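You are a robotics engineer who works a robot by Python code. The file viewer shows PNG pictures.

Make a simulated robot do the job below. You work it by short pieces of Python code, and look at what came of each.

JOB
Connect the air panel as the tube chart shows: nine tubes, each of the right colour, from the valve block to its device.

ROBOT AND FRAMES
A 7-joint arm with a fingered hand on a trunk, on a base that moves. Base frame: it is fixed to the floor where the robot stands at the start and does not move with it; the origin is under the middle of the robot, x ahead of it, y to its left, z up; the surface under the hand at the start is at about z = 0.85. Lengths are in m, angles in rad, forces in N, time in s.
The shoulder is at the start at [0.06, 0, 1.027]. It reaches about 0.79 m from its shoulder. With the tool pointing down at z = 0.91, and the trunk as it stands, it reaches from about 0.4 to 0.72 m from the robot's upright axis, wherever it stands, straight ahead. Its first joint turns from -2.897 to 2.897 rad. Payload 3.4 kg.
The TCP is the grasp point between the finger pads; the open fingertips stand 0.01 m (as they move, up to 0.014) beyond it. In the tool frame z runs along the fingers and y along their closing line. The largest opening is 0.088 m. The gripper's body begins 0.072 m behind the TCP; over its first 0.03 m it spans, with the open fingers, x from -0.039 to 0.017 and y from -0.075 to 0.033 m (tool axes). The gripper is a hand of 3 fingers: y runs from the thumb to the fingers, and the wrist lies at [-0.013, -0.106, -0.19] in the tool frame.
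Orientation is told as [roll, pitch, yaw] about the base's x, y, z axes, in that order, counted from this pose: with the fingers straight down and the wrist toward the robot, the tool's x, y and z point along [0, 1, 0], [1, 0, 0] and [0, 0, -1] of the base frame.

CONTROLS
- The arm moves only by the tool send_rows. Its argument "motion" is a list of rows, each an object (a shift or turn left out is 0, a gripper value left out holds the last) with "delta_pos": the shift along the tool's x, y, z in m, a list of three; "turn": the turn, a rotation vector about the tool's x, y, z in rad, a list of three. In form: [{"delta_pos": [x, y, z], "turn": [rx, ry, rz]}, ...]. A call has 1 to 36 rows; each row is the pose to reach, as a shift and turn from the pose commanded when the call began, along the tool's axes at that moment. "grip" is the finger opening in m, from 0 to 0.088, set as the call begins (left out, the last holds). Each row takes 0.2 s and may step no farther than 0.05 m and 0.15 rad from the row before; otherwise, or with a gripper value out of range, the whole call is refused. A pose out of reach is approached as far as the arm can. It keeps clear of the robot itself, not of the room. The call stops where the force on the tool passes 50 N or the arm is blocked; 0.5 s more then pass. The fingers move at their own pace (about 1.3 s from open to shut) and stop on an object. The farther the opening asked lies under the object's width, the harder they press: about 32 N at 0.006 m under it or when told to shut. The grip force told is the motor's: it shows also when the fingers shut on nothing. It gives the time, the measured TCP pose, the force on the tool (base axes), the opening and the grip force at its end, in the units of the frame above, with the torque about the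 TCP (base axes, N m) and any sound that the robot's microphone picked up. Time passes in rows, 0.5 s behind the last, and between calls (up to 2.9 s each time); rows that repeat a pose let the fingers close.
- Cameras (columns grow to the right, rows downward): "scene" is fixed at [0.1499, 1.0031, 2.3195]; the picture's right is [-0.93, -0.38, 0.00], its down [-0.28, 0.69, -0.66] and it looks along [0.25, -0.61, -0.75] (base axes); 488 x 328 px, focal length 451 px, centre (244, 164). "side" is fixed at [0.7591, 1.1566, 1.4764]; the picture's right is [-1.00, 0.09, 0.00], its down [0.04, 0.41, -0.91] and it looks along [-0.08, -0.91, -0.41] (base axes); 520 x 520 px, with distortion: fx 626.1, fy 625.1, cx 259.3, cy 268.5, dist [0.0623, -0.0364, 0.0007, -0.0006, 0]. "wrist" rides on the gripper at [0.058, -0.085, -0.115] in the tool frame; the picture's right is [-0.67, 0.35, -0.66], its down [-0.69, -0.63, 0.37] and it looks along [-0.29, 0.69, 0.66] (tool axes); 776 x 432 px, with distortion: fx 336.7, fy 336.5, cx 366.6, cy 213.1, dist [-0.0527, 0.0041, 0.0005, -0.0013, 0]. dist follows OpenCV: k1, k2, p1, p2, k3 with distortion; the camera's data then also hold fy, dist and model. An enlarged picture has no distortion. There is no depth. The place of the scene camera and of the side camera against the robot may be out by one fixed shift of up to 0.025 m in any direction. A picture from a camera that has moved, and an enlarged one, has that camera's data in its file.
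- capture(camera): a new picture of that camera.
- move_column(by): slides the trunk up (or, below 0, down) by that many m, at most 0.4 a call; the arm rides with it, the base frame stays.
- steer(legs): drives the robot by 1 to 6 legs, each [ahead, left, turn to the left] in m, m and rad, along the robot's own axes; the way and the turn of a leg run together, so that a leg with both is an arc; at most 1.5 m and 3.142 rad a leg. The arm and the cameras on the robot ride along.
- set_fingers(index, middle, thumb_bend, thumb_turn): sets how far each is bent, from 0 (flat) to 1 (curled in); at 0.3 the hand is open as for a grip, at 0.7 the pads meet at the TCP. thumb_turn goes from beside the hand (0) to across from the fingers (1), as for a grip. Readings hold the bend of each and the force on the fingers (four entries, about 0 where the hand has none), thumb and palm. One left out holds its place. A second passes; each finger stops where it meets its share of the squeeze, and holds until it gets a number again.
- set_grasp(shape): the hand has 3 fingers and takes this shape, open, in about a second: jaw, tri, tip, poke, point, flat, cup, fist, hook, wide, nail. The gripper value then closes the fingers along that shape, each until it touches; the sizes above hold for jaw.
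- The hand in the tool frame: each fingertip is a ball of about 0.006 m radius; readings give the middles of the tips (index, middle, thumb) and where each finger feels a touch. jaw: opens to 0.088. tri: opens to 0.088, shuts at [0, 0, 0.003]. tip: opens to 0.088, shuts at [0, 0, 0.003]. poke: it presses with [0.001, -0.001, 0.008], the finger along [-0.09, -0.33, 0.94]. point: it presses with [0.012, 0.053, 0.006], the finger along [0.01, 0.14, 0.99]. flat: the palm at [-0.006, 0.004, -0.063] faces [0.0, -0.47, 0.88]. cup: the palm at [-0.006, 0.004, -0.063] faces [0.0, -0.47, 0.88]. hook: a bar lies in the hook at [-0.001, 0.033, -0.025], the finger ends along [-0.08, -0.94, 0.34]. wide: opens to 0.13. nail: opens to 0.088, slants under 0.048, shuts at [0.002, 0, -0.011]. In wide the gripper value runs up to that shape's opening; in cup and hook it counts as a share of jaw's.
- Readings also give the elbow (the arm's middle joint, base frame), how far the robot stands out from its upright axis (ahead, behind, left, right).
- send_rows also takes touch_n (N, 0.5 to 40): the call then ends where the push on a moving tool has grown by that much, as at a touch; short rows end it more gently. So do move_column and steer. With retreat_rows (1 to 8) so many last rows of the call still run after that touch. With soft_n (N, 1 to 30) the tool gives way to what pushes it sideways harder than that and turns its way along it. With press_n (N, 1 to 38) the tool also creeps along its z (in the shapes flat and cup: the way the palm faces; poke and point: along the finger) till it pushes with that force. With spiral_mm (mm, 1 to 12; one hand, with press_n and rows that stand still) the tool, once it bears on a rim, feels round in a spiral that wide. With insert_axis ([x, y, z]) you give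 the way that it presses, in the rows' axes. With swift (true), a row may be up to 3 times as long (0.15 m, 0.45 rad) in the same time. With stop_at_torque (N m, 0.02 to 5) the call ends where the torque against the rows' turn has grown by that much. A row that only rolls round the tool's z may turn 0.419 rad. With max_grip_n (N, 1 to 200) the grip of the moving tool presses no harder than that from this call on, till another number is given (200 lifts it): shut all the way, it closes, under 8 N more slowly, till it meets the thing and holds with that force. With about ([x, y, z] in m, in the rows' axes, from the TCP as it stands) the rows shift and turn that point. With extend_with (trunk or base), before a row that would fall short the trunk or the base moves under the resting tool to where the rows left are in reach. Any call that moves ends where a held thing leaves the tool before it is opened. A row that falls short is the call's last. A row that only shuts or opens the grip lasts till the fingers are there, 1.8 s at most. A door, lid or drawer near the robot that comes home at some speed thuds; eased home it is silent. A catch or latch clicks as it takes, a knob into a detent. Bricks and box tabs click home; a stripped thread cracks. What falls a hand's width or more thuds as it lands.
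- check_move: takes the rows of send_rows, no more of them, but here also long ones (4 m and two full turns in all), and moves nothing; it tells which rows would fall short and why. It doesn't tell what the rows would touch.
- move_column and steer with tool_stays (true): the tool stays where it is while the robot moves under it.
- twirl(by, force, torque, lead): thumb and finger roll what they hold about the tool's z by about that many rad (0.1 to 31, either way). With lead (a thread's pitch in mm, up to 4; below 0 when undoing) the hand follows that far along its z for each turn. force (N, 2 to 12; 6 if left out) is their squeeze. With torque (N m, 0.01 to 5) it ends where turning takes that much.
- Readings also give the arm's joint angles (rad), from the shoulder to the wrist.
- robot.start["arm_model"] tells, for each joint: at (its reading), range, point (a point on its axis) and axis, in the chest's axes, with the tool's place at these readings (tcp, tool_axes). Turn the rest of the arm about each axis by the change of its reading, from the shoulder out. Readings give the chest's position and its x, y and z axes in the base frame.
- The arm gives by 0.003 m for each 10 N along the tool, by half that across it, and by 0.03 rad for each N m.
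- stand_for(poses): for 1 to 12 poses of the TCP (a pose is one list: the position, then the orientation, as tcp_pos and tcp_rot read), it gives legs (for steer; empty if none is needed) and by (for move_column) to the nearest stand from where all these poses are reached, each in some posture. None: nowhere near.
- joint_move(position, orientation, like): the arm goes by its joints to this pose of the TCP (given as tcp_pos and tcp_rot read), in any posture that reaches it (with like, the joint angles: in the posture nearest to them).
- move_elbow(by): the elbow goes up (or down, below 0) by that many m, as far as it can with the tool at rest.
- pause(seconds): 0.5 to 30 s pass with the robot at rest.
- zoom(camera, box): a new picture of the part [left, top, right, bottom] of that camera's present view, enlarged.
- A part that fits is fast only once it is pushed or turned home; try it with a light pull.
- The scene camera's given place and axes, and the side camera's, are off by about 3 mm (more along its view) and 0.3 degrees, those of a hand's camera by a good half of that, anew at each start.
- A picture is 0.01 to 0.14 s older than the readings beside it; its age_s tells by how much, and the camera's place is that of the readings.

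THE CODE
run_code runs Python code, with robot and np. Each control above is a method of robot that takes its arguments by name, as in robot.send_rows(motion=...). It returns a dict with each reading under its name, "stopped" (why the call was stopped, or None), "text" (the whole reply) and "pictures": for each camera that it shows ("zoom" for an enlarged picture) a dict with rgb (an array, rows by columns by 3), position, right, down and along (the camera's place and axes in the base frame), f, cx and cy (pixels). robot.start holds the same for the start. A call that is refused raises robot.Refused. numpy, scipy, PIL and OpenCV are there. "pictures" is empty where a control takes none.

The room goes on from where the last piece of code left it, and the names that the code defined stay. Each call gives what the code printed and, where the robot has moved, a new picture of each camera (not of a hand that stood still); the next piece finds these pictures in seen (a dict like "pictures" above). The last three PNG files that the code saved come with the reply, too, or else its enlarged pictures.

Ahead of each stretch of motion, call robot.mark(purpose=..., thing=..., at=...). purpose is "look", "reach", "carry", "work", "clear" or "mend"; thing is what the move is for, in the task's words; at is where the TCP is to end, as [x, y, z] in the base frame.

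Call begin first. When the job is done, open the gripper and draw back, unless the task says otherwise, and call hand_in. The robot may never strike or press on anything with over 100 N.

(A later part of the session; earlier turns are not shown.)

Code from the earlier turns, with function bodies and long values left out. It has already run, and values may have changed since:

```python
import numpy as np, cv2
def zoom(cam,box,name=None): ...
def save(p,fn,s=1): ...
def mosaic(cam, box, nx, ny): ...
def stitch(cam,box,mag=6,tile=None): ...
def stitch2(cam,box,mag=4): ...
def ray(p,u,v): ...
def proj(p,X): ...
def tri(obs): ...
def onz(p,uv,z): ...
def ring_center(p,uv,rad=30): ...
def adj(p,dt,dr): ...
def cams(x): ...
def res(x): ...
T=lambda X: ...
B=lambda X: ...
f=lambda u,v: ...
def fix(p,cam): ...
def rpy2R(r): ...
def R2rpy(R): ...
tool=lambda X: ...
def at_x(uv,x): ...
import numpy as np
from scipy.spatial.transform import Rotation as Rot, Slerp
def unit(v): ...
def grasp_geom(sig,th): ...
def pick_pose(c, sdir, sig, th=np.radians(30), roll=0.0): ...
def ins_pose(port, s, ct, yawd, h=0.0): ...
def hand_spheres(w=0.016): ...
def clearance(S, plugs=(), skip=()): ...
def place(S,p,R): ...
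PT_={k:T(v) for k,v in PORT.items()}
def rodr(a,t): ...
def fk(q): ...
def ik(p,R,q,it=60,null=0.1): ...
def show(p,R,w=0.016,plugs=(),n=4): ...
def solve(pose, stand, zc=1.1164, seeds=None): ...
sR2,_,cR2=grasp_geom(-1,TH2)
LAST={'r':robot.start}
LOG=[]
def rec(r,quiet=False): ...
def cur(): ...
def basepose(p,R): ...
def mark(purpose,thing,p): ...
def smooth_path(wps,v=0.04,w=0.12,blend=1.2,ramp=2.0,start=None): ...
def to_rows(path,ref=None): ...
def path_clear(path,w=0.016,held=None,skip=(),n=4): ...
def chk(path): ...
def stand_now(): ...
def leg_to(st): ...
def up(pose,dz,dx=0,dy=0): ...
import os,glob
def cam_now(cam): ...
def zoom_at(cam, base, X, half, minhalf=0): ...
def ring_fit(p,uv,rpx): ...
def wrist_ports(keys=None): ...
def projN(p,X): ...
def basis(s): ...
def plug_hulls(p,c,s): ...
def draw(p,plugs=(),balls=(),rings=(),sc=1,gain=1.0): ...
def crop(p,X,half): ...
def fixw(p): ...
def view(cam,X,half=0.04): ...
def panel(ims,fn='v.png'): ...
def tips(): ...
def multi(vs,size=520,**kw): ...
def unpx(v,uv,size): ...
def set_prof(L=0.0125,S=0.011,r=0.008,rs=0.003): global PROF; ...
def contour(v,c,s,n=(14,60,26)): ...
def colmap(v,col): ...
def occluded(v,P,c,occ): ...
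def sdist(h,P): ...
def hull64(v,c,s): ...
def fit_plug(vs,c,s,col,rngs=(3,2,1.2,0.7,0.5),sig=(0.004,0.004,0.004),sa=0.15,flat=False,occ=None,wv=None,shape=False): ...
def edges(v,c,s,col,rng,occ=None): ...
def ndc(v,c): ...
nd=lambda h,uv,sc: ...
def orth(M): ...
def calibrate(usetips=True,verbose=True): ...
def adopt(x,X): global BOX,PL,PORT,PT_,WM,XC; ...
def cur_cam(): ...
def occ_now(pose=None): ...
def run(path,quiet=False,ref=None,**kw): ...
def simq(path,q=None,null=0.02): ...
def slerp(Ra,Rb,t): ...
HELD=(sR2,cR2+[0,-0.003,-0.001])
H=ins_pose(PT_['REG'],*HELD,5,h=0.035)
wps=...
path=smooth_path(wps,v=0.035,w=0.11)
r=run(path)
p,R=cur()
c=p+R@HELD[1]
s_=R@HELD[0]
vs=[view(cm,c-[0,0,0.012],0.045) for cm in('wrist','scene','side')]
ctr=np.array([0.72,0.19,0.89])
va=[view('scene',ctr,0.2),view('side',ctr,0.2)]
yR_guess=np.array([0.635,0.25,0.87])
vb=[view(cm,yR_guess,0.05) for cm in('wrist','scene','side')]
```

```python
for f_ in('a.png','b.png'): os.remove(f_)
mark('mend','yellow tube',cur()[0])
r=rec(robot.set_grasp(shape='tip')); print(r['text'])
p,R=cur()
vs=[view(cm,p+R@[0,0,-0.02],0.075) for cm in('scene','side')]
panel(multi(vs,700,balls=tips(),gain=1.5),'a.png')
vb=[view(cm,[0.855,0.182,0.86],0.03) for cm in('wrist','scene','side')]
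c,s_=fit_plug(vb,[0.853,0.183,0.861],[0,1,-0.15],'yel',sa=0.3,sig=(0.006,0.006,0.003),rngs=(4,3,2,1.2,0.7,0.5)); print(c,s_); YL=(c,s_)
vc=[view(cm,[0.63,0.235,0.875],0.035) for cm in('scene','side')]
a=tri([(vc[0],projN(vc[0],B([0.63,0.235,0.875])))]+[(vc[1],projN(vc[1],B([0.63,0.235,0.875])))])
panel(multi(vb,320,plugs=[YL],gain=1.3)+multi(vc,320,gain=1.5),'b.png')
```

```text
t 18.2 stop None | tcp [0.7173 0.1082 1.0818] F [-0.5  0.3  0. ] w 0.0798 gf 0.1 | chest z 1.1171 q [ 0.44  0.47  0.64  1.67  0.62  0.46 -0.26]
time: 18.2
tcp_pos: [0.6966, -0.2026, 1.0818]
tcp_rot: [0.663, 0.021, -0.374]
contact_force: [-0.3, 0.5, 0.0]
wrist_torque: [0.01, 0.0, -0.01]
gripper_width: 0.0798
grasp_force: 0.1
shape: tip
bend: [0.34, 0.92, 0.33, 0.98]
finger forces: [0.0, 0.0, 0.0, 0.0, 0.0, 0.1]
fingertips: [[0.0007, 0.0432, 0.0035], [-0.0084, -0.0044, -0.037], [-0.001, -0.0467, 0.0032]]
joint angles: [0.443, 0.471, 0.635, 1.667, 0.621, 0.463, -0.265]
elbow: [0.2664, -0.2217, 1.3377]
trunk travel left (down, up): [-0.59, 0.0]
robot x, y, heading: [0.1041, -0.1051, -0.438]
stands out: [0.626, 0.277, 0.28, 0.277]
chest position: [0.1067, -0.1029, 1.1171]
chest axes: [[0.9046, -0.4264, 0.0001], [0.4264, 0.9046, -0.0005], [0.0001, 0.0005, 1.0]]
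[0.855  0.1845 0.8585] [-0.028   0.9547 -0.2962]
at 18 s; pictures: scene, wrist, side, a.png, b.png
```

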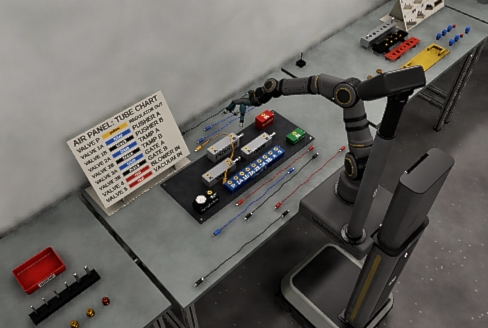

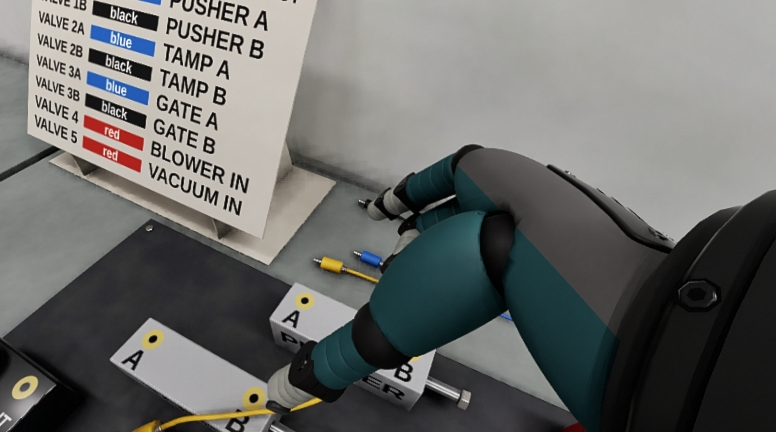

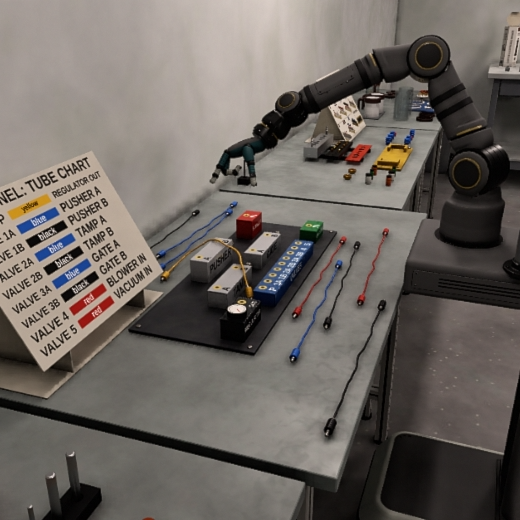

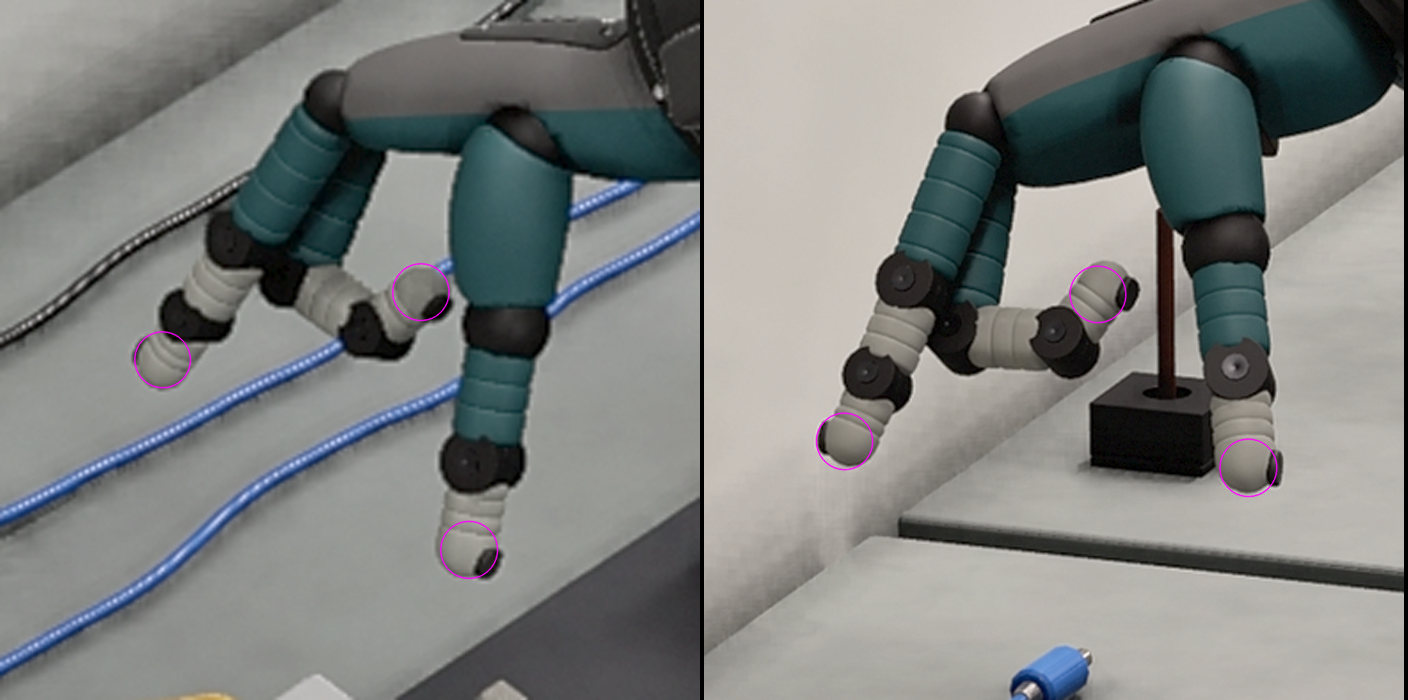

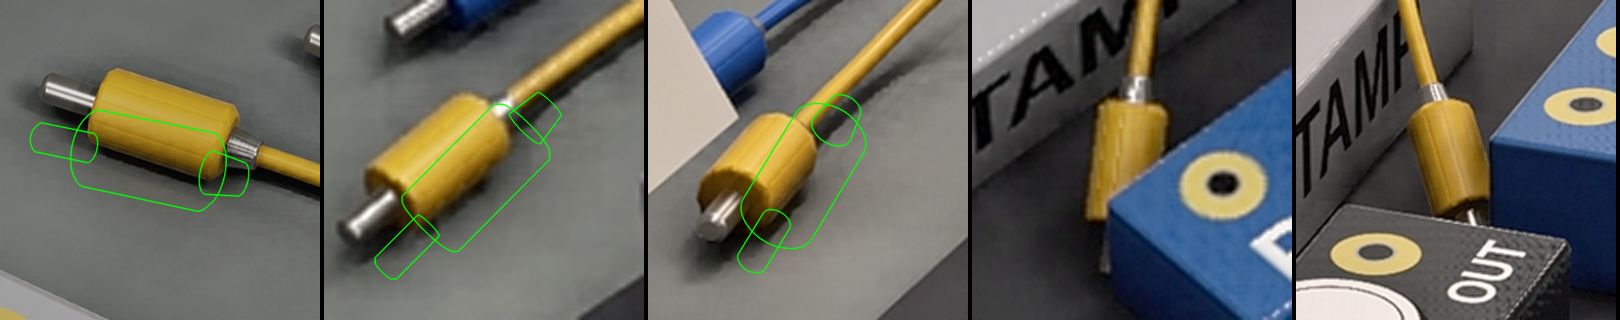

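```python
def blob(v,col,X):
    mm=v['f']/((B(X)-v['position'])@v['along'])*0.001
    m=colmap(v,col)
    if m is None:
        g=cv2.GaussianBlur(v['rgb'].astype(np.float32).mean(2),(0,0),0.8*mm); m=(g<0.45*np.percentile(g,70))
    else: m=m>0.45
    m=m.astype(np.uint8); k=lambda r:cv2.getStructuringElement(cv2.MORPH_ELLIPSE,(int(r*mm)*2+1,)*2)
    m=cv2.morphologyEx(cv2.morphologyEx(m,cv2.MORPH_CLOSE,k(1.5)),cv2.MORPH_OPEN,k(4.2))
    n,lab,stt,cen=cv2.connectedComponentsWithStats(m)
    if n<2: return None
    u=projN(v,B(X)); i=1+np.argmin(np.linalg.norm(cen[1:]-u,axis=1)); return cen[i]
def locate(X,s,col,cams=('wrist','scene','side'),half=0.035,z=None,occ=None,**kw):
    vs=[view(cm,X,half) for cm in cams]; ob=[(v,b) for v in vs for b in[blob(v,col,X)] if b is not None]
    if z is not None: c=np.mean([T(onz(v,b,z)) for v,b in ob],0)
    else: c=T(tri(ob)[0])
    c,s=fit_plug(vs,c,s,col,occ=occ,**kw); return c,s,vs
def pick2(vs,tip,col_,size):
    f=lambda uvs:T(tri([(v,(np.array(uv,float)+0.5)/(size/max(v['rgb'].shape[:2]))-0.5) for v,uv in zip(vs,uvs) if uv is not None])[0])
    a,b=f(tip),f(col_); s=unit(a-b); print('len',np.linalg.norm(a-b)); return (a+b)/2-s*0.003,s
c,s_,vb=locate([0.86,0.185,0.862],[0,1,-0.15],'yel',sa=0.3); YL=(c,s_); print(YL)
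c,s_=pick2(vc,[(1108-972,274),(1480-1296,232)],[(1136-972,78),(1431-1296,87)],320); YR=fit_plug(vc,c,s_,'yel',rngs=(1.2,0.7,0.5)); print(YR)
panel(multi(vb,320,plugs=[YL],gain=1.3)+multi(vc,320,plugs=[YR],gain=1.5),'v.png')
for f_ in('a.png','b.png'): os.remove(f_)
def grasp_geom(sig,th,back=0.002):
    s=np.array([sig*np.cos(th),0,np.sin(th)]); g=np.array([-sig*np.sin(th),0,np.cos(th)])
    return s,g,np.array([0,0,0.003])+back*s
def hand_spheres(w=0.016):
    h=w/2+0.006; k=(0.05-h)/0.036; L=[]
    def cap(a,b,r,n,nm):
        for t in np.linspace(0,1,n): L.append((*(np.array(a)*(1-t)+np.array(b)*t),r,nm))
    tip=(0,h,0.003); pip=(0.006,0.041-0.011*k,-0.030); mcp=(0.011,0.027,-0.068)
    cap(tip,tip,0.006,1,0); cap((0,-h,0.003),(0,-h,0.003),0.006,1,0)
    cap((0.002,0.047-0.027*k,-0.009),pip,0.0078,3,1); cap(pip,mcp,0.009,4,1)
    cap((-0.009,0.027,-0.068),(-0.009,0.026,-0.028),0.009,4,2); cap((-0.009,0.026,-0.028),(-0.008,0.002,-0.025),0.008,3,2); cap((-0.008,-0.004,-0.037),(-0.008,-0.004,-0.037),0.006,1,2)
    ip=(0.002,-0.047+0.028*k,-0.013); mc=(0.006,-0.038+0.010*k,-0.041); bs=(0.010,-0.024,-0.074)
    cap(ip,mc,0.009,4,3); cap(mc,bs,0.013,3,3)
    for x in(-0.010,0.007): cap((x,0.018,-0.076),(x,-0.035,-0.100),0.015,4,4)
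    for a in np.linspace(0,2*np.pi,10,endpoint=False):
        for d in(0,0.018): L.append((*(np.array([-0.0125,-0.049,-0.114])-d*np.array([0,0.6,0.8])+0.021*(np.cos(a)*np.array([1,0,0])+np.sin(a)*np.array([0,0.8,-0.6]))),0.011,5))
    cap((-0.0125,-0.078,-0.153),(-0.013,-0.106,-0.19),0.043,3,6)
    cap((0.063,-0.099,-0.124),(0.063,-0.099,-0.124),0.022,1,7); cap((0.01,-0.075,-0.12),(0.05,-0.095,-0.124),0.008,3,7)
    return np.array(L)
def occ_now(pose=None):
    p,R=pose or cur_cam(); S=hand_spheres(max(LAST['r']['gripper_width'],0.008)); return place(S[S[:,4]!=7],p,R)
for thd in(30,35,40,45):
    G=pick_pose(*YL,1,np.radians(thd),0.0); print(thd,show(*G,0.03),solve(G,stand_now()))
```

```text
(array([0.864 , 0.1859, 0.8579]), array([-0.1336,  0.991 ,  0.0131]))
len 0.043313774288992656
(array([0.6302, 0.2375, 0.8773]), array([-0.5664,  0.7255, -0.3909]))
30 [('table', np.float64(0.0009), 'tip'), ('push', np.float64(0.0187), 'flange'), ('plate', np.float64(0.021), 'thumb'), ('rodP', np.float64(0.0566), 'wrist')] (array([-0.1401,  1.5107,  0.2922,  0.4349,  0.3306,  0.5504, -0.1333]), np.float64(0.02109728427764999), np.float64(0.593648959156466))
35 [('table', np.float64(0.0009), 'tip'), ('push', np.float64(0.0142), 'flange'), ('plate', np.float64(0.0208), 'thumb'), ('rodP', np.float64(0.0456), 'wrist')] (array([-0.0773,  1.4889,  0.3966,  0.5272,  0.3741,  0.5117, -0.2295]), np.float64(0.025226543179192245), np.float64(0.5947901972699409))
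40 [('table', np.float64(0.0009), 'tip'), ('push', np.float64(0.0104), 'flange'), ('plate', np.float64(0.0206), 'thumb'), ('rodP', np.float64(0.0347), 'wrist')] (array([-0.1692,  1.7498,  0.3121,  0.0349,  0.4926,  0.744 , -0.1761]), np.float64(0.027795808754883015), np.float64(0.5966494181149451))
45 [('table', np.float64(0.0009), 'tip'), ('push', np.float64(0.0023), 'wrist'), ('plate', np.float64(0.0203), 'thumb'), ('rodP', np.float64(0.0241), 'wrist')] (array([-0.1463,  1.7684,  0.4273,  0.0349,  0.4937,  0.7594, -0.2334]), np.float64(0.029923786411078256), np.float64(0.5992058712903104))
at 18 s; pictures: v.png
```

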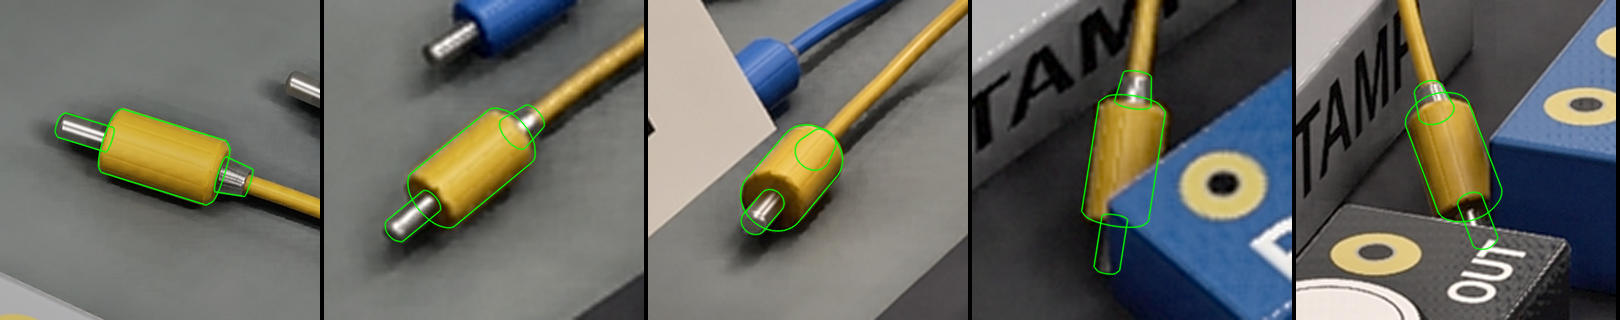

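```python
TH=np.radians(35); G=pick_pose(*YL,1,TH,0.0)
print(solve(G,(0.185,0.08,0)))
mark('reach','yellow tube, left plug',G[0])
lg=leg_to((0.187,0.08,0)); r=rec(robot.steer(legs=[lg])); print(stand_now())
path=smooth_path([up(G,0.09,-0.02,0),up(G,0.02)],v=0.035,w=0.12); print(len(path),path_clear(path,0.04)); chk(path); print(simq(path)[::3].round(2))
r=run(path,grip=0.03); print(r['fingertips'],r['bend'])
pc=cur_cam()
c,s_,vs=locate(*YL,'yel',occ=occ_now(pc),wv=[1,0.3,0.3],flat=True); print(c,s_)
panel(multi(vs,450,plugs=[(c,s_)],balls=tips(),gain=1.3))
```

```text
(array([ 0.116 ,  1.2723,  0.1125,  0.9256,  1.0599,  0.628 , -0.827 ]), np.float64(7.880337149750142e-06), np.float64(0.5418139063659695))
t 20.1 stop None | tcp [0.7645 0.2404 1.0814] F [-0.9 -0.5  0.2] w 0.0834 gf 0.0 | chest z 1.1161 q [ 0.45  0.48  0.64  1.67  0.62  0.46 -0.27]
[ 0.1877  0.0828 -0.0042]
9 [('table', (0.0209, 'tip', 8)), ('plate', (0.0254, 'tip', 8)), ('push', (0.027, 'thumb', 6)), ('chart', (0.0512, 'tip', 3))]
every row is in reach
fingertips at the last pose, as now bent (base frame): [[0.909, -0.211, 0.879], [0.85, -0.225, 0.907], [0.814, -0.182, 0.88]]
[[ 0.42  0.48  0.59  1.66  0.67  0.47 -0.32  0.  ]
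 [ 0.34  0.76  0.46  1.45  0.74  0.49 -0.56  0.  ]
 [ 0.29  1.11  0.4   1.12  0.72  0.53 -0.67  0.  ]]
t 22.4 stop None | tcp [0.8646 0.1822 0.8791] F [ 0.5 -0.3  0.6] w 0.0285 gf 0.2 | chest z 1.1177 q [ 0.33  1.28  0.54  0.98  0.48  0.51 -0.57]
   err mm [ 0.1 -0.  -1.2] mrad [ 0.7  2.1 -4.2]
[[0.0004, 0.0212, 0.0038], [-0.0072, -0.0027, -0.039], [-0.0002, -0.0221, 0.0025]] [0.56, 0.93, 0.57, 1.0]
[0.864  0.1859 0.8583] [-0.1206  0.9926  0.013 ]
at 22 s; pictures: scene, wrist, side, v.png
```

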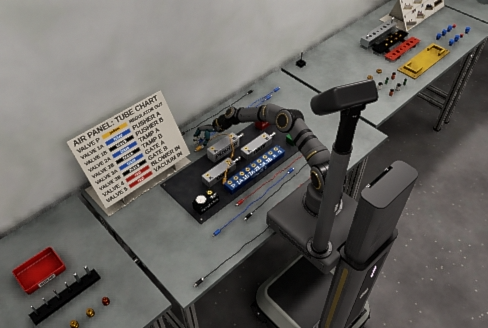

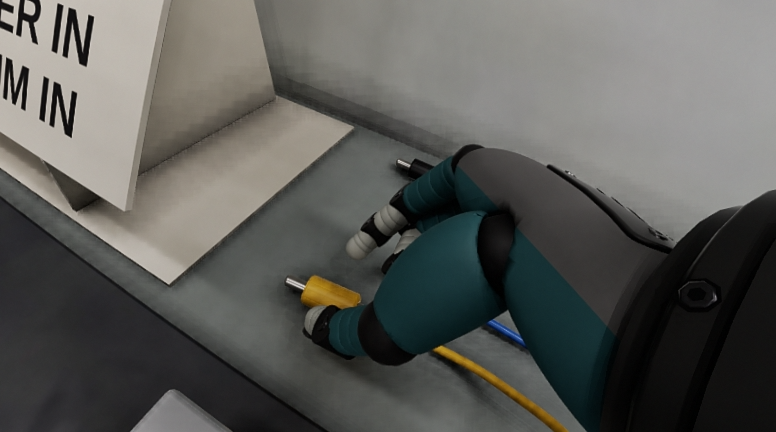

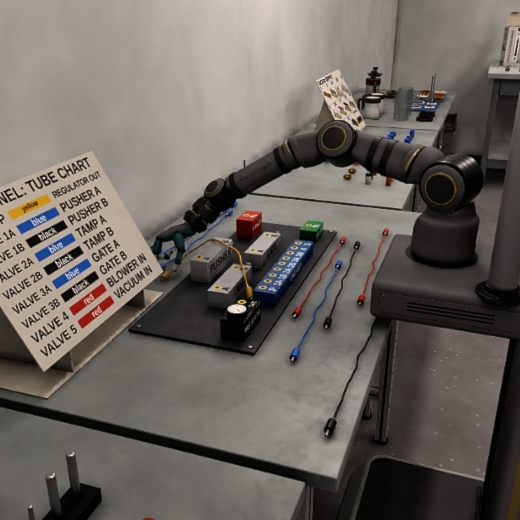

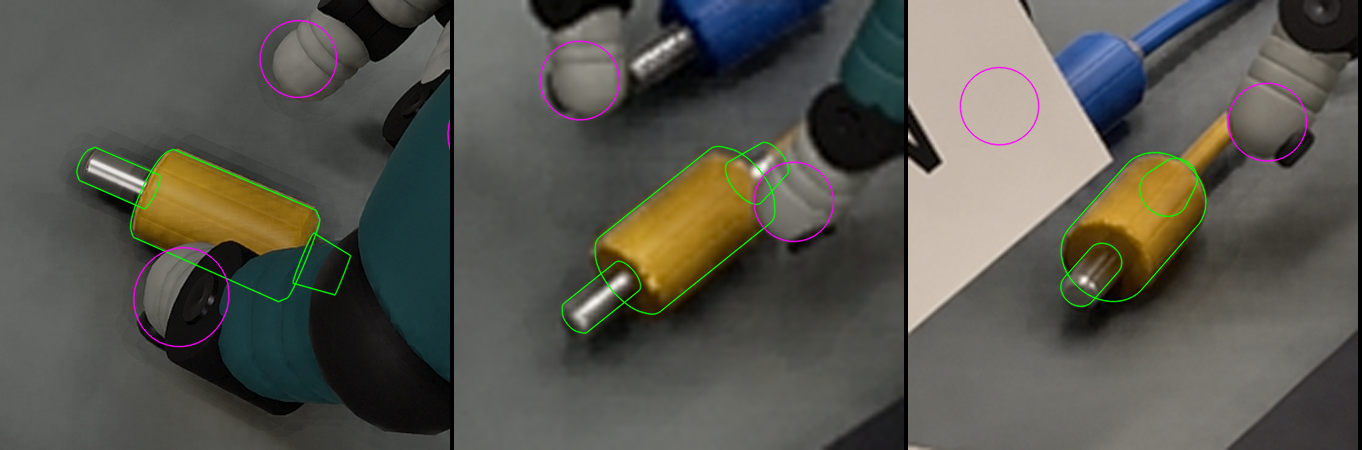

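```python
s_[2]=0; PK=(c,unit(s_)); G=pick_pose(*PK,1,TH,0.03)
path=[up(G,dz) for dz in(0.014,0.009,0.005,0.003,0.002,0.001,0.0,-0.001,-0.002,-0.003,-0.004,-0.005)]
r=run(path,ref=pc,touch_n=1.5); print(r['fingertips'],r.get('touch'),r['finger forces']); print(cur_cam()[0],G[0])
p,R=cur()
r=run([(p+[0,0,0.0002],R)]*2,grip=0.0,max_grip_n=8); print(r['fingertips'],r.get('touch'),r['finger forces'])
def inhand(col,guess,cams=('wrist','scene','side'),wv=None,half=0.032,showit=True,rings=(),off=(0,0,0),size=450,**kw):
    pc=cur_cam(); p,R=pc; c=p+R@guess[1]; s=R@guess[0]
    vs=[view(cm,c+np.array(off),half) for cm in cams]
    c,s=fit_plug(vs,c,s,col,occ=occ_now(pc),wv=wv,sa=0.3,**kw)
    st,ct=R.T@s,R.T@(c-p); th=np.degrees(np.arctan2(st[2],abs(st[0]))); g=unit(np.cross(st,[0,1,0])); g*=np.sign(g[2])
    print('in hand: s',st,'c',ct,'theta %.1f yaw %.1f along %.1f depth %.1f'%(th,np.degrees(np.arcsin(st[1])),(ct-[0,0,0.003])@st*1e3,(ct-[0,0,0.003])@g*1e3))
    ims=multi(vs,size,plugs=[(c,s)],rings=rings,gain=1.4)
    return (st,ct),(c,s),ims
sL,_,cL=grasp_geom(1,TH)
h0,w0,im0=inhand('yel',(sL,cL))
mark('carry','yellow tube to REGULATOR OUT',PT_['REG']+[0,0,0.018])
p,R=cur(); r=run([(p+[0,0,dz],R) for dz in(0.004,0.010,0.016,0.02)]); print(r['fingertips'],r.get('touch'),r['finger forces'])
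h1_,w1,im1=inhand('yel',h0)
panel(im0,'a.png'); panel(im1,'b.png')
```

```text
t 25.3 stop stopped in row 12: the force on the tool changed by as much as was asked; the commanded pose now lies on the row's line, as far along as the tool got | tcp [0.8636 0.1817 0.8609] F [ 0.2 -0.4  0.5] w 0.0286 gf 0.1 | chest z 1.1177 q [ 0.35  1.32  0.58  1.    0.48  0.44 -0.66]
   err mm [-0.8 -0.5  5.1] mrad [ 0.4 -2.   9.9]
[[0.0004, 0.0212, 0.0038], [-0.0072, -0.0027, -0.039], [-0.0002, -0.0221, 0.0025]] None [0.1, 0.0, 0.0, 0.1, 0.1, 0.0]
[0.8646 0.1822 0.8613] [0.8644 0.1822 0.8608]
t 27.0 stop None | tcp [0.8636 0.1816 0.8609] F [-0.3  0.3  1. ] w 0.0096 gf 7.9 | chest z 1.1177 q [ 0.35  1.32  0.58  1.    0.48  0.44 -0.66]
   err mm [ 0.  -0.1 -0.2] mrad [ 0.4 -3.   1. ]
[[0.0015, 0.0091, 0.0039], [-0.0068, -0.0032, -0.045], [0.0006, -0.0134, 0.002]] [[0.0013, 0.0055, 0.0033], None, [-0.0005, -0.0092, 0.0023]] [7.7, 0.0, 0.0, 0.1, 7.7, 0.0]
in hand: s [ 0.8296 -0.0089  0.5583] c [ 0.0017 -0.0027  0.0049] theta 33.9 yaw -0.5 along 2.5 depth 0.6
t 28.2 stop None | tcp [0.8641 0.1815 0.8813] F [ 0.4 -0.1 -0.1] w 0.0096 gf 8.0 | chest z 1.1177 q [ 0.36  1.26  0.58  1.04  0.48  0.44 -0.63]
   err mm [ 0.5 -0.1  0.4] mrad [0. 0. 0.]
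[[0.0015, 0.0091, 0.0039], [-0.0074, -0.0016, -0.0495], [0.0006, -0.0134, 0.002]] [[0.0011, 0.0051, 0.0039], None, [0.0001, -0.0087, 0.0031]] [7.7, 0.0, 0.0, 0.0, 7.5, 0.1]
in hand: s [ 0.8395 -0.0243  0.5429] c [ 0.0018 -0.0027  0.0041] theta 32.9 yaw -1.4 along 2.2 depth -0.1
at 28 s; pictures: scene, wrist, side, a.png, b.png
```

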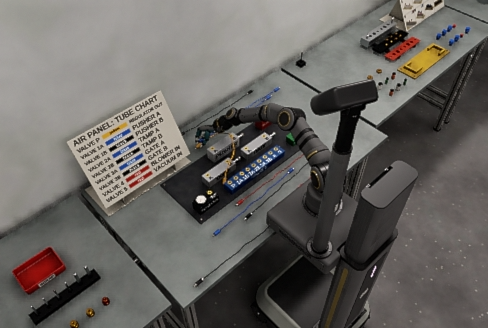

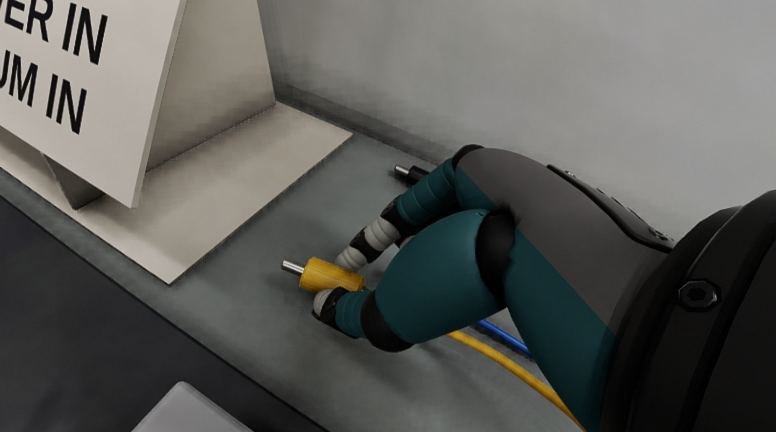

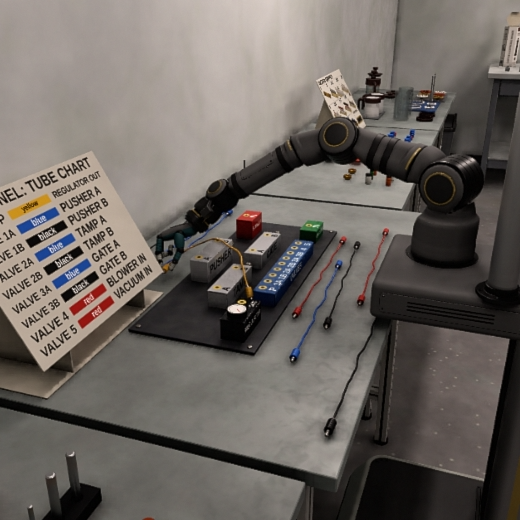

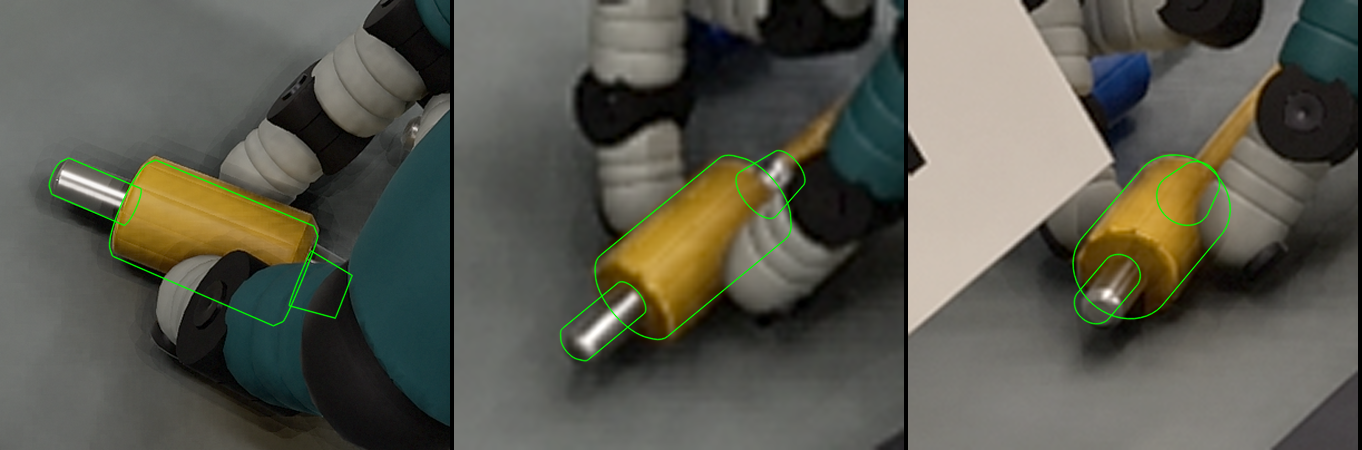

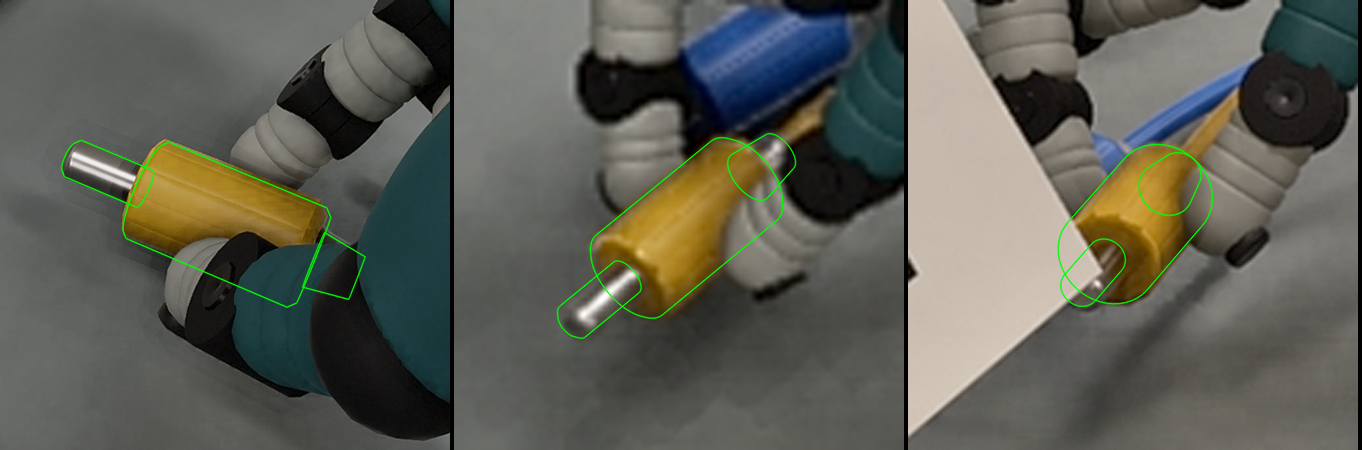

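```python
for f_ in('a.png','b.png'): os.remove(f_)
wz=lambda:zoom('wrist',[262,235,391,307])
a=wz(); r=rec(robot.pause(seconds=3)); print(r['fingertips'],r.get('touch'),r['finger forces']); b=wz()
h2_,w2,im2=inhand('yel',h1_)
ov=np.stack([a['rgb'][...,0],b['rgb'][...,0],b['rgb'][...,0]],-1)
panel([ov,b['rgb']])
```

```text
t 31.2 stop None | tcp [0.8643 0.1818 0.8818] F [ 0.  -0.8  0.4] w 0.0097 gf 8.0 | chest z 1.1177 q [ 0.36  1.26  0.58  1.04  0.48  0.45 -0.63]
[[0.0015, 0.0086, 0.0043], [-0.0074, -0.0016, -0.0495], [0.0006, -0.0134, 0.002]] [[0.0012, 0.0063, 0.0036], None, [0.0, -0.0096, 0.0029]] [8.3, 0.0, 0.0, 0.0, 8.0, 0.0]
in hand: s [ 0.8369 -0.0189  0.5471] c [ 0.0018 -0.0025  0.0039] theta 33.2 yaw -1.1 along 2.1 depth -0.2
at 31 s; pictures: scene, wrist, side, v.png
```

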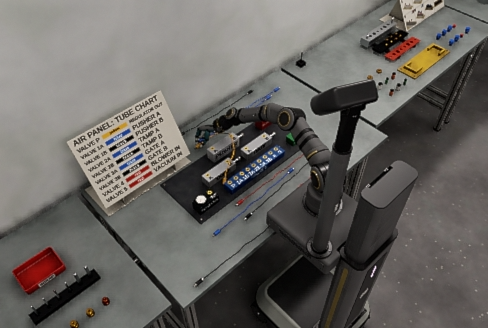

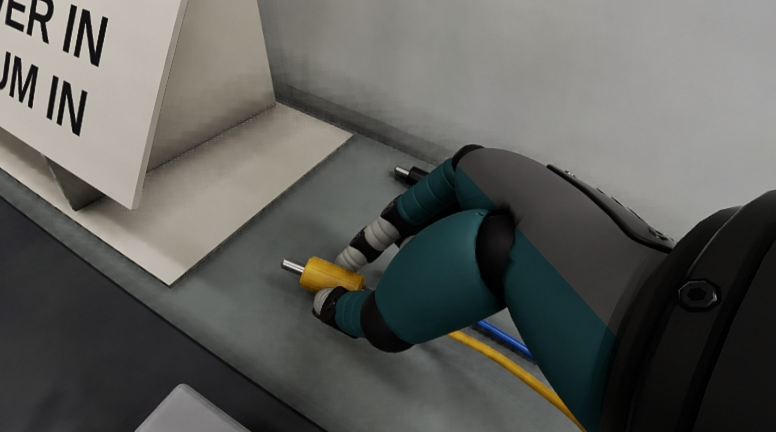

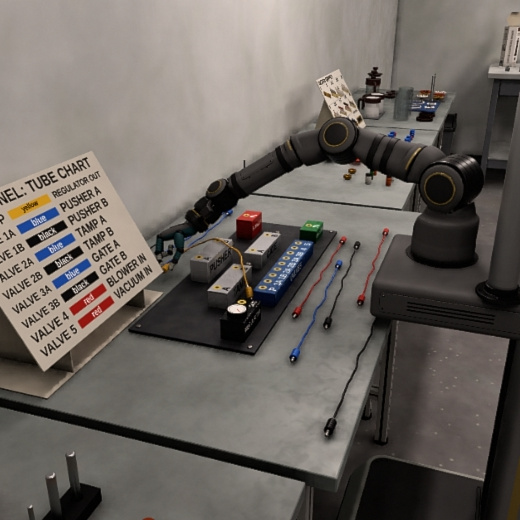

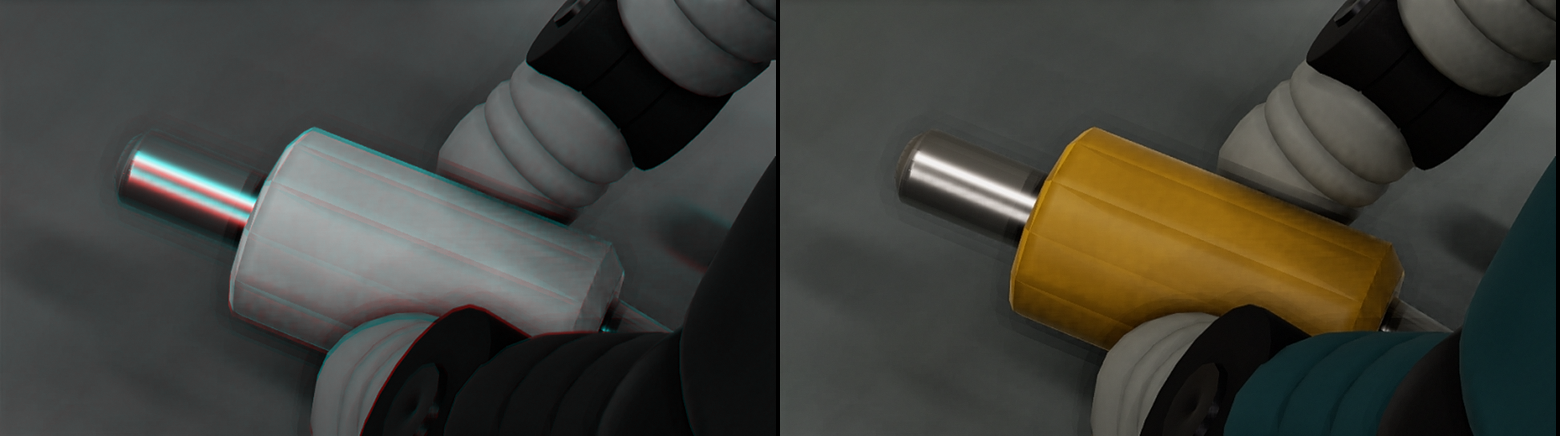

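```python
HELD=h2_; p,R=cur()
Rx=lambda d:Rot.from_euler('x',d,degrees=True).as_matrix(); Rz=lambda d:Rot.from_euler('z',d,degrees=True).as_matrix()
wps=[(np.array([0.845,0.18,0.99]),R),(np.array([0.72,0.23,1.17]),Rx(12)@R),(np.array([0.655,0.285,1.30]),Rx(22)@R),(np.array([0.64,0.29,1.37]),Rx(25)@R)]
path=smooth_path(wps,v=0.03,w=0.1,ramp=3); print(len(path),path_clear(path[1:],0.01,HELD)); chk(path); print(simq(path)[::4].round(2))
mark('mend','yellow tube, lift its fallen end out of the gap',wps[-1][0])
r=run(path); print(r['fingertips'],r.get('touch'),r['finger forces'])
h3_,w3,im3=inhand('yel',HELD,cams=('wrist','scene'))
panel(im3+multi([view('side',[0.64,0.25,1.1],0.3)],600))
```

```text
22 [('push', (0.0354, 'thumb', 0)), ('table', (0.0396, 'tip', 0)), ('plate', (0.0481, 'tip', 0)), ('chart', (0.0513, 'tip', 0))]
every row is in reach
fingertips at the last pose, as now bent (base frame): [[0.714, -0.002, 1.369], [0.686, -0.045, 1.388], [0.693, 0.003, 1.367]]
[[ 0.35  1.24  0.55  1.05  0.53  0.46 -0.65  0.  ]
 [ 0.34  0.91  0.44  1.28  0.71  0.53 -0.63  0.  ]
 [ 0.36  0.52  0.4   1.59  0.98  0.63 -0.67  0.  ]
 [ 0.28  0.16  0.28  1.79  1.14  0.78 -0.57  0.  ]
 [ 0.23 -0.08  0.27  1.81  1.17  0.88 -0.32  0.  ]
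 [ 0.2  -0.17  0.25  1.65  1.11  0.98 -0.04  0.  ]]
t 36.8 stop None | tcp [0.6391 0.2922 1.368 ] F [-0.3 -0.9 -0.7] w 0.0098 gf 8.3 | chest z 1.1176 q [ 0.98 -0.28  0.87  1.64  1.32  1.12 -0.09]
   err mm [-0.9  2.2 -2. ] mrad [-5.1  0.8 -4.5]
[[0.0015, 0.0086, 0.0043], [-0.0074, -0.0016, -0.0495], [0.0005, -0.0128, 0.0026]] [[0.001, 0.006, 0.0043], None, [0.0007, -0.0092, 0.0033]] [7.7, 0.1, 0.0, 0.1, 7.5, 0.1]
in hand: s [ 0.9027 -0.0626  0.4256] c [0.001  0.0014 0.0093] theta 25.2 yaw -3.6 along 3.5 depth 5.2
at 37 s; pictures: scene, wrist, side, v.png
```

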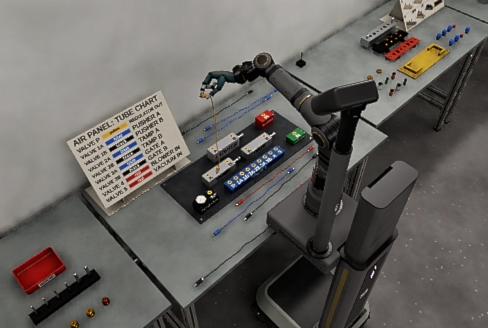

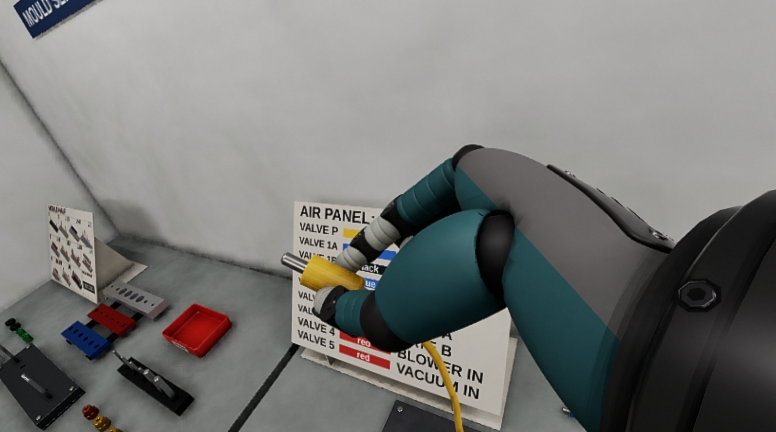

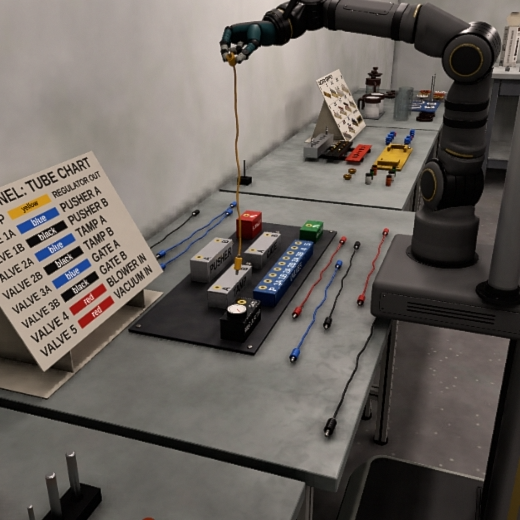

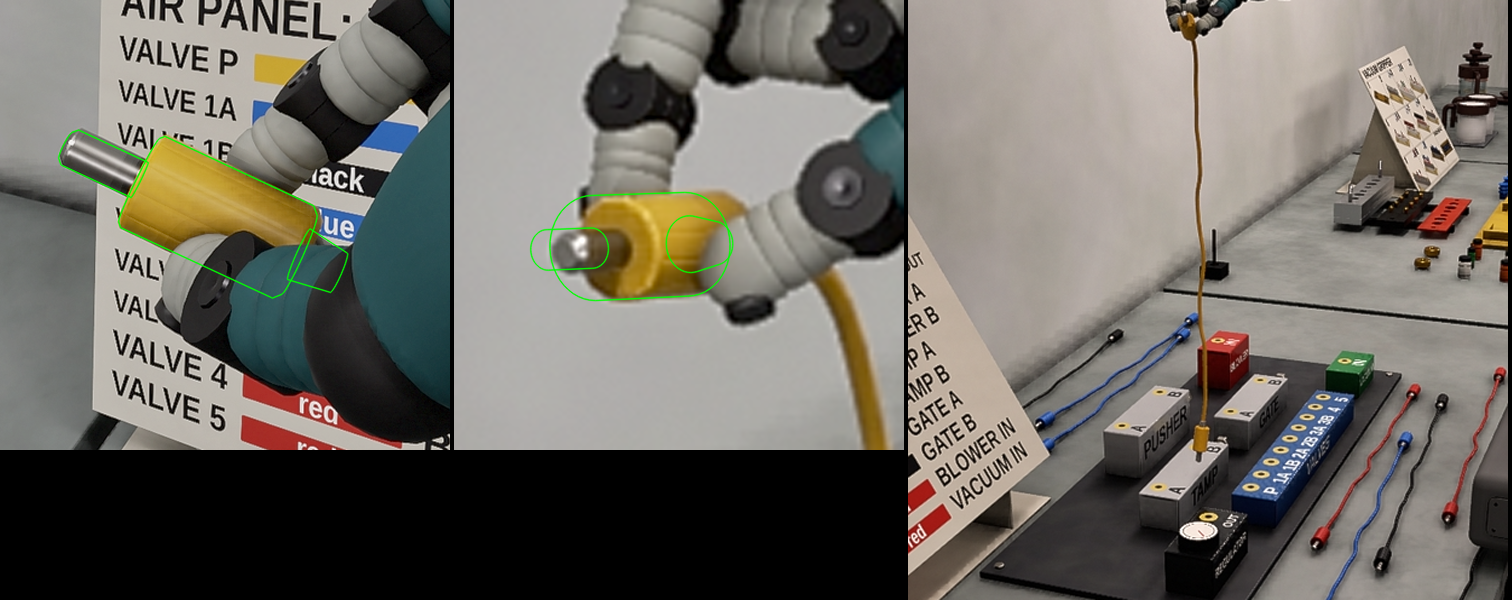

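```python
c,s_,vs=locate([0.65,0.25,0.96],[0,0,-1],'yel',cams=('scene','side'),half=0.05); print(c,s_)
p,R=cur(); off=c-p; print(off)
h3_,w3,im3=inhand('yel',h2_,cams=('wrist',),sig=(0.002,0.0004,0.0006))
HELD=h3_
def plugR(yawd,pitch):
    # orientation with tool y heading yawd and the stem 'pitch' degrees below horizontal
    _,Ri=ins_pose([0,0,0],*HELD,yawd); Y=np.array([np.cos(np.radians(yawd)),np.sin(np.radians(yawd)),0])
    return Rot.from_rotvec(Y*np.radians(90-pitch)*np.sign(HELD[0][0])).as_matrix()@Ri
print(plugR(8,-25)@HELD[0],R@HELD[0])
land=np.array([0.55,0.585,0.851+0.025])
H=ins_pose(PT_['REG'],*HELD,105,h=0.035)
p1=land-off
wps=[(np.array([0.585,0.46,1.385]),R),(p1+[0,0,0.05],R),(p1+[0,-0.005,-0.005],R)]
pathA=smooth_path(wps,v=0.028,w=0.1,ramp=4); print(len(pathA)); chk(pathA)
wps=[(np.array([0.51,0.53,1.24]),plugR(45,-5)),(np.array([0.52,0.43,1.15]),plugR(100,40)),(H[0]+[-0.03,0.01,0.09],plugR(105,78)),H]
pathB=smooth_path(wps,v=0.035,w=0.135,start=pathA[-1]); print(len(pathB),path_clear(pathB,0.01,HELD)); print(simq(pathA+pathB)[::3].round(2))
chk(pathA[1::3]+pathB)
```

```text
[0.6492 0.254  0.9504] [ 0.0877  0.1739 -0.9809]
[ 0.0101 -0.0382 -0.4176]
in hand: s [0.8506 0.0279 0.5251] c [ 0.0022 -0.002   0.0039] theta 31.7 yaw 1.6 along 2.3 depth -0.4
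[-0.1261  0.8975  0.4226] [-0.1012  0.8777  0.4684]
18
every row is in reach
fingertips at the last pose, as now bent (base frame): [[0.761, 0.336, 1.291], [0.733, 0.293, 1.31], [0.74, 0.341, 1.29]]
25 [('reg', (0.024, 'tip', 24)), ('gauge', (0.0343, 'tip', 24)), ('tamp', (0.0658, 'tip', 24)), ('plate', (0.0716, 'tip', 24))]
[[ 0.91 -0.28  0.81  1.64  1.3   1.11 -0.08  0.  ]
 [ 0.67 -0.28  0.76  1.64  1.21  0.96  0.04  0.  ]
 [ 0.48 -0.25  0.85  1.58  0.99  0.74  0.3   0.  ]
 [ 0.38 -0.07  1.13  1.48  0.4   0.51  0.8   0.  ]
 [-0.31  0.2   0.82  1.34 -0.51  0.48  1.54  0.  ]
 [-0.69  0.26  0.46  1.4  -0.71  0.37  1.8   0.  ]
 [-0.76  0.23  0.36  1.46 -0.6   0.31  1.71  0.  ]
 [-0.31  0.21  0.71  1.5   0.23  0.45  0.58  0.  ]
 [-0.32  0.22  0.58  1.44  0.5   0.78  0.03  0.  ]
 [-0.4   0.21  0.42  1.47  0.57  0.93 -0.42  0.  ]
 [-0.47  0.17  0.3   1.55  0.58  0.98 -0.84  0.  ]
 [-0.48  0.09  0.26  1.71  0.56  0.93 -1.26  0.  ]
 [-0.45 -0.07  0.19  2.1   0.83  0.58 -1.93  0.  ]
 [-0.53  0.04 -0.02  2.41  2.04  0.5  -3.    0.13]
 [-1.82  1.46 -1.36  2.43  2.78  1.49 -3.    0.  ]]
every row is in reach
fingertips at the last pose, as now bent (base frame): [[0.7, 0.059, 0.954], [0.658, 0.056, 0.989], [0.694, 0.038, 0.956]]
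at 37 s; pictures: scene, wrist, side, 204_zoom.png, 205_zoom.png, 208_zoom.png
```

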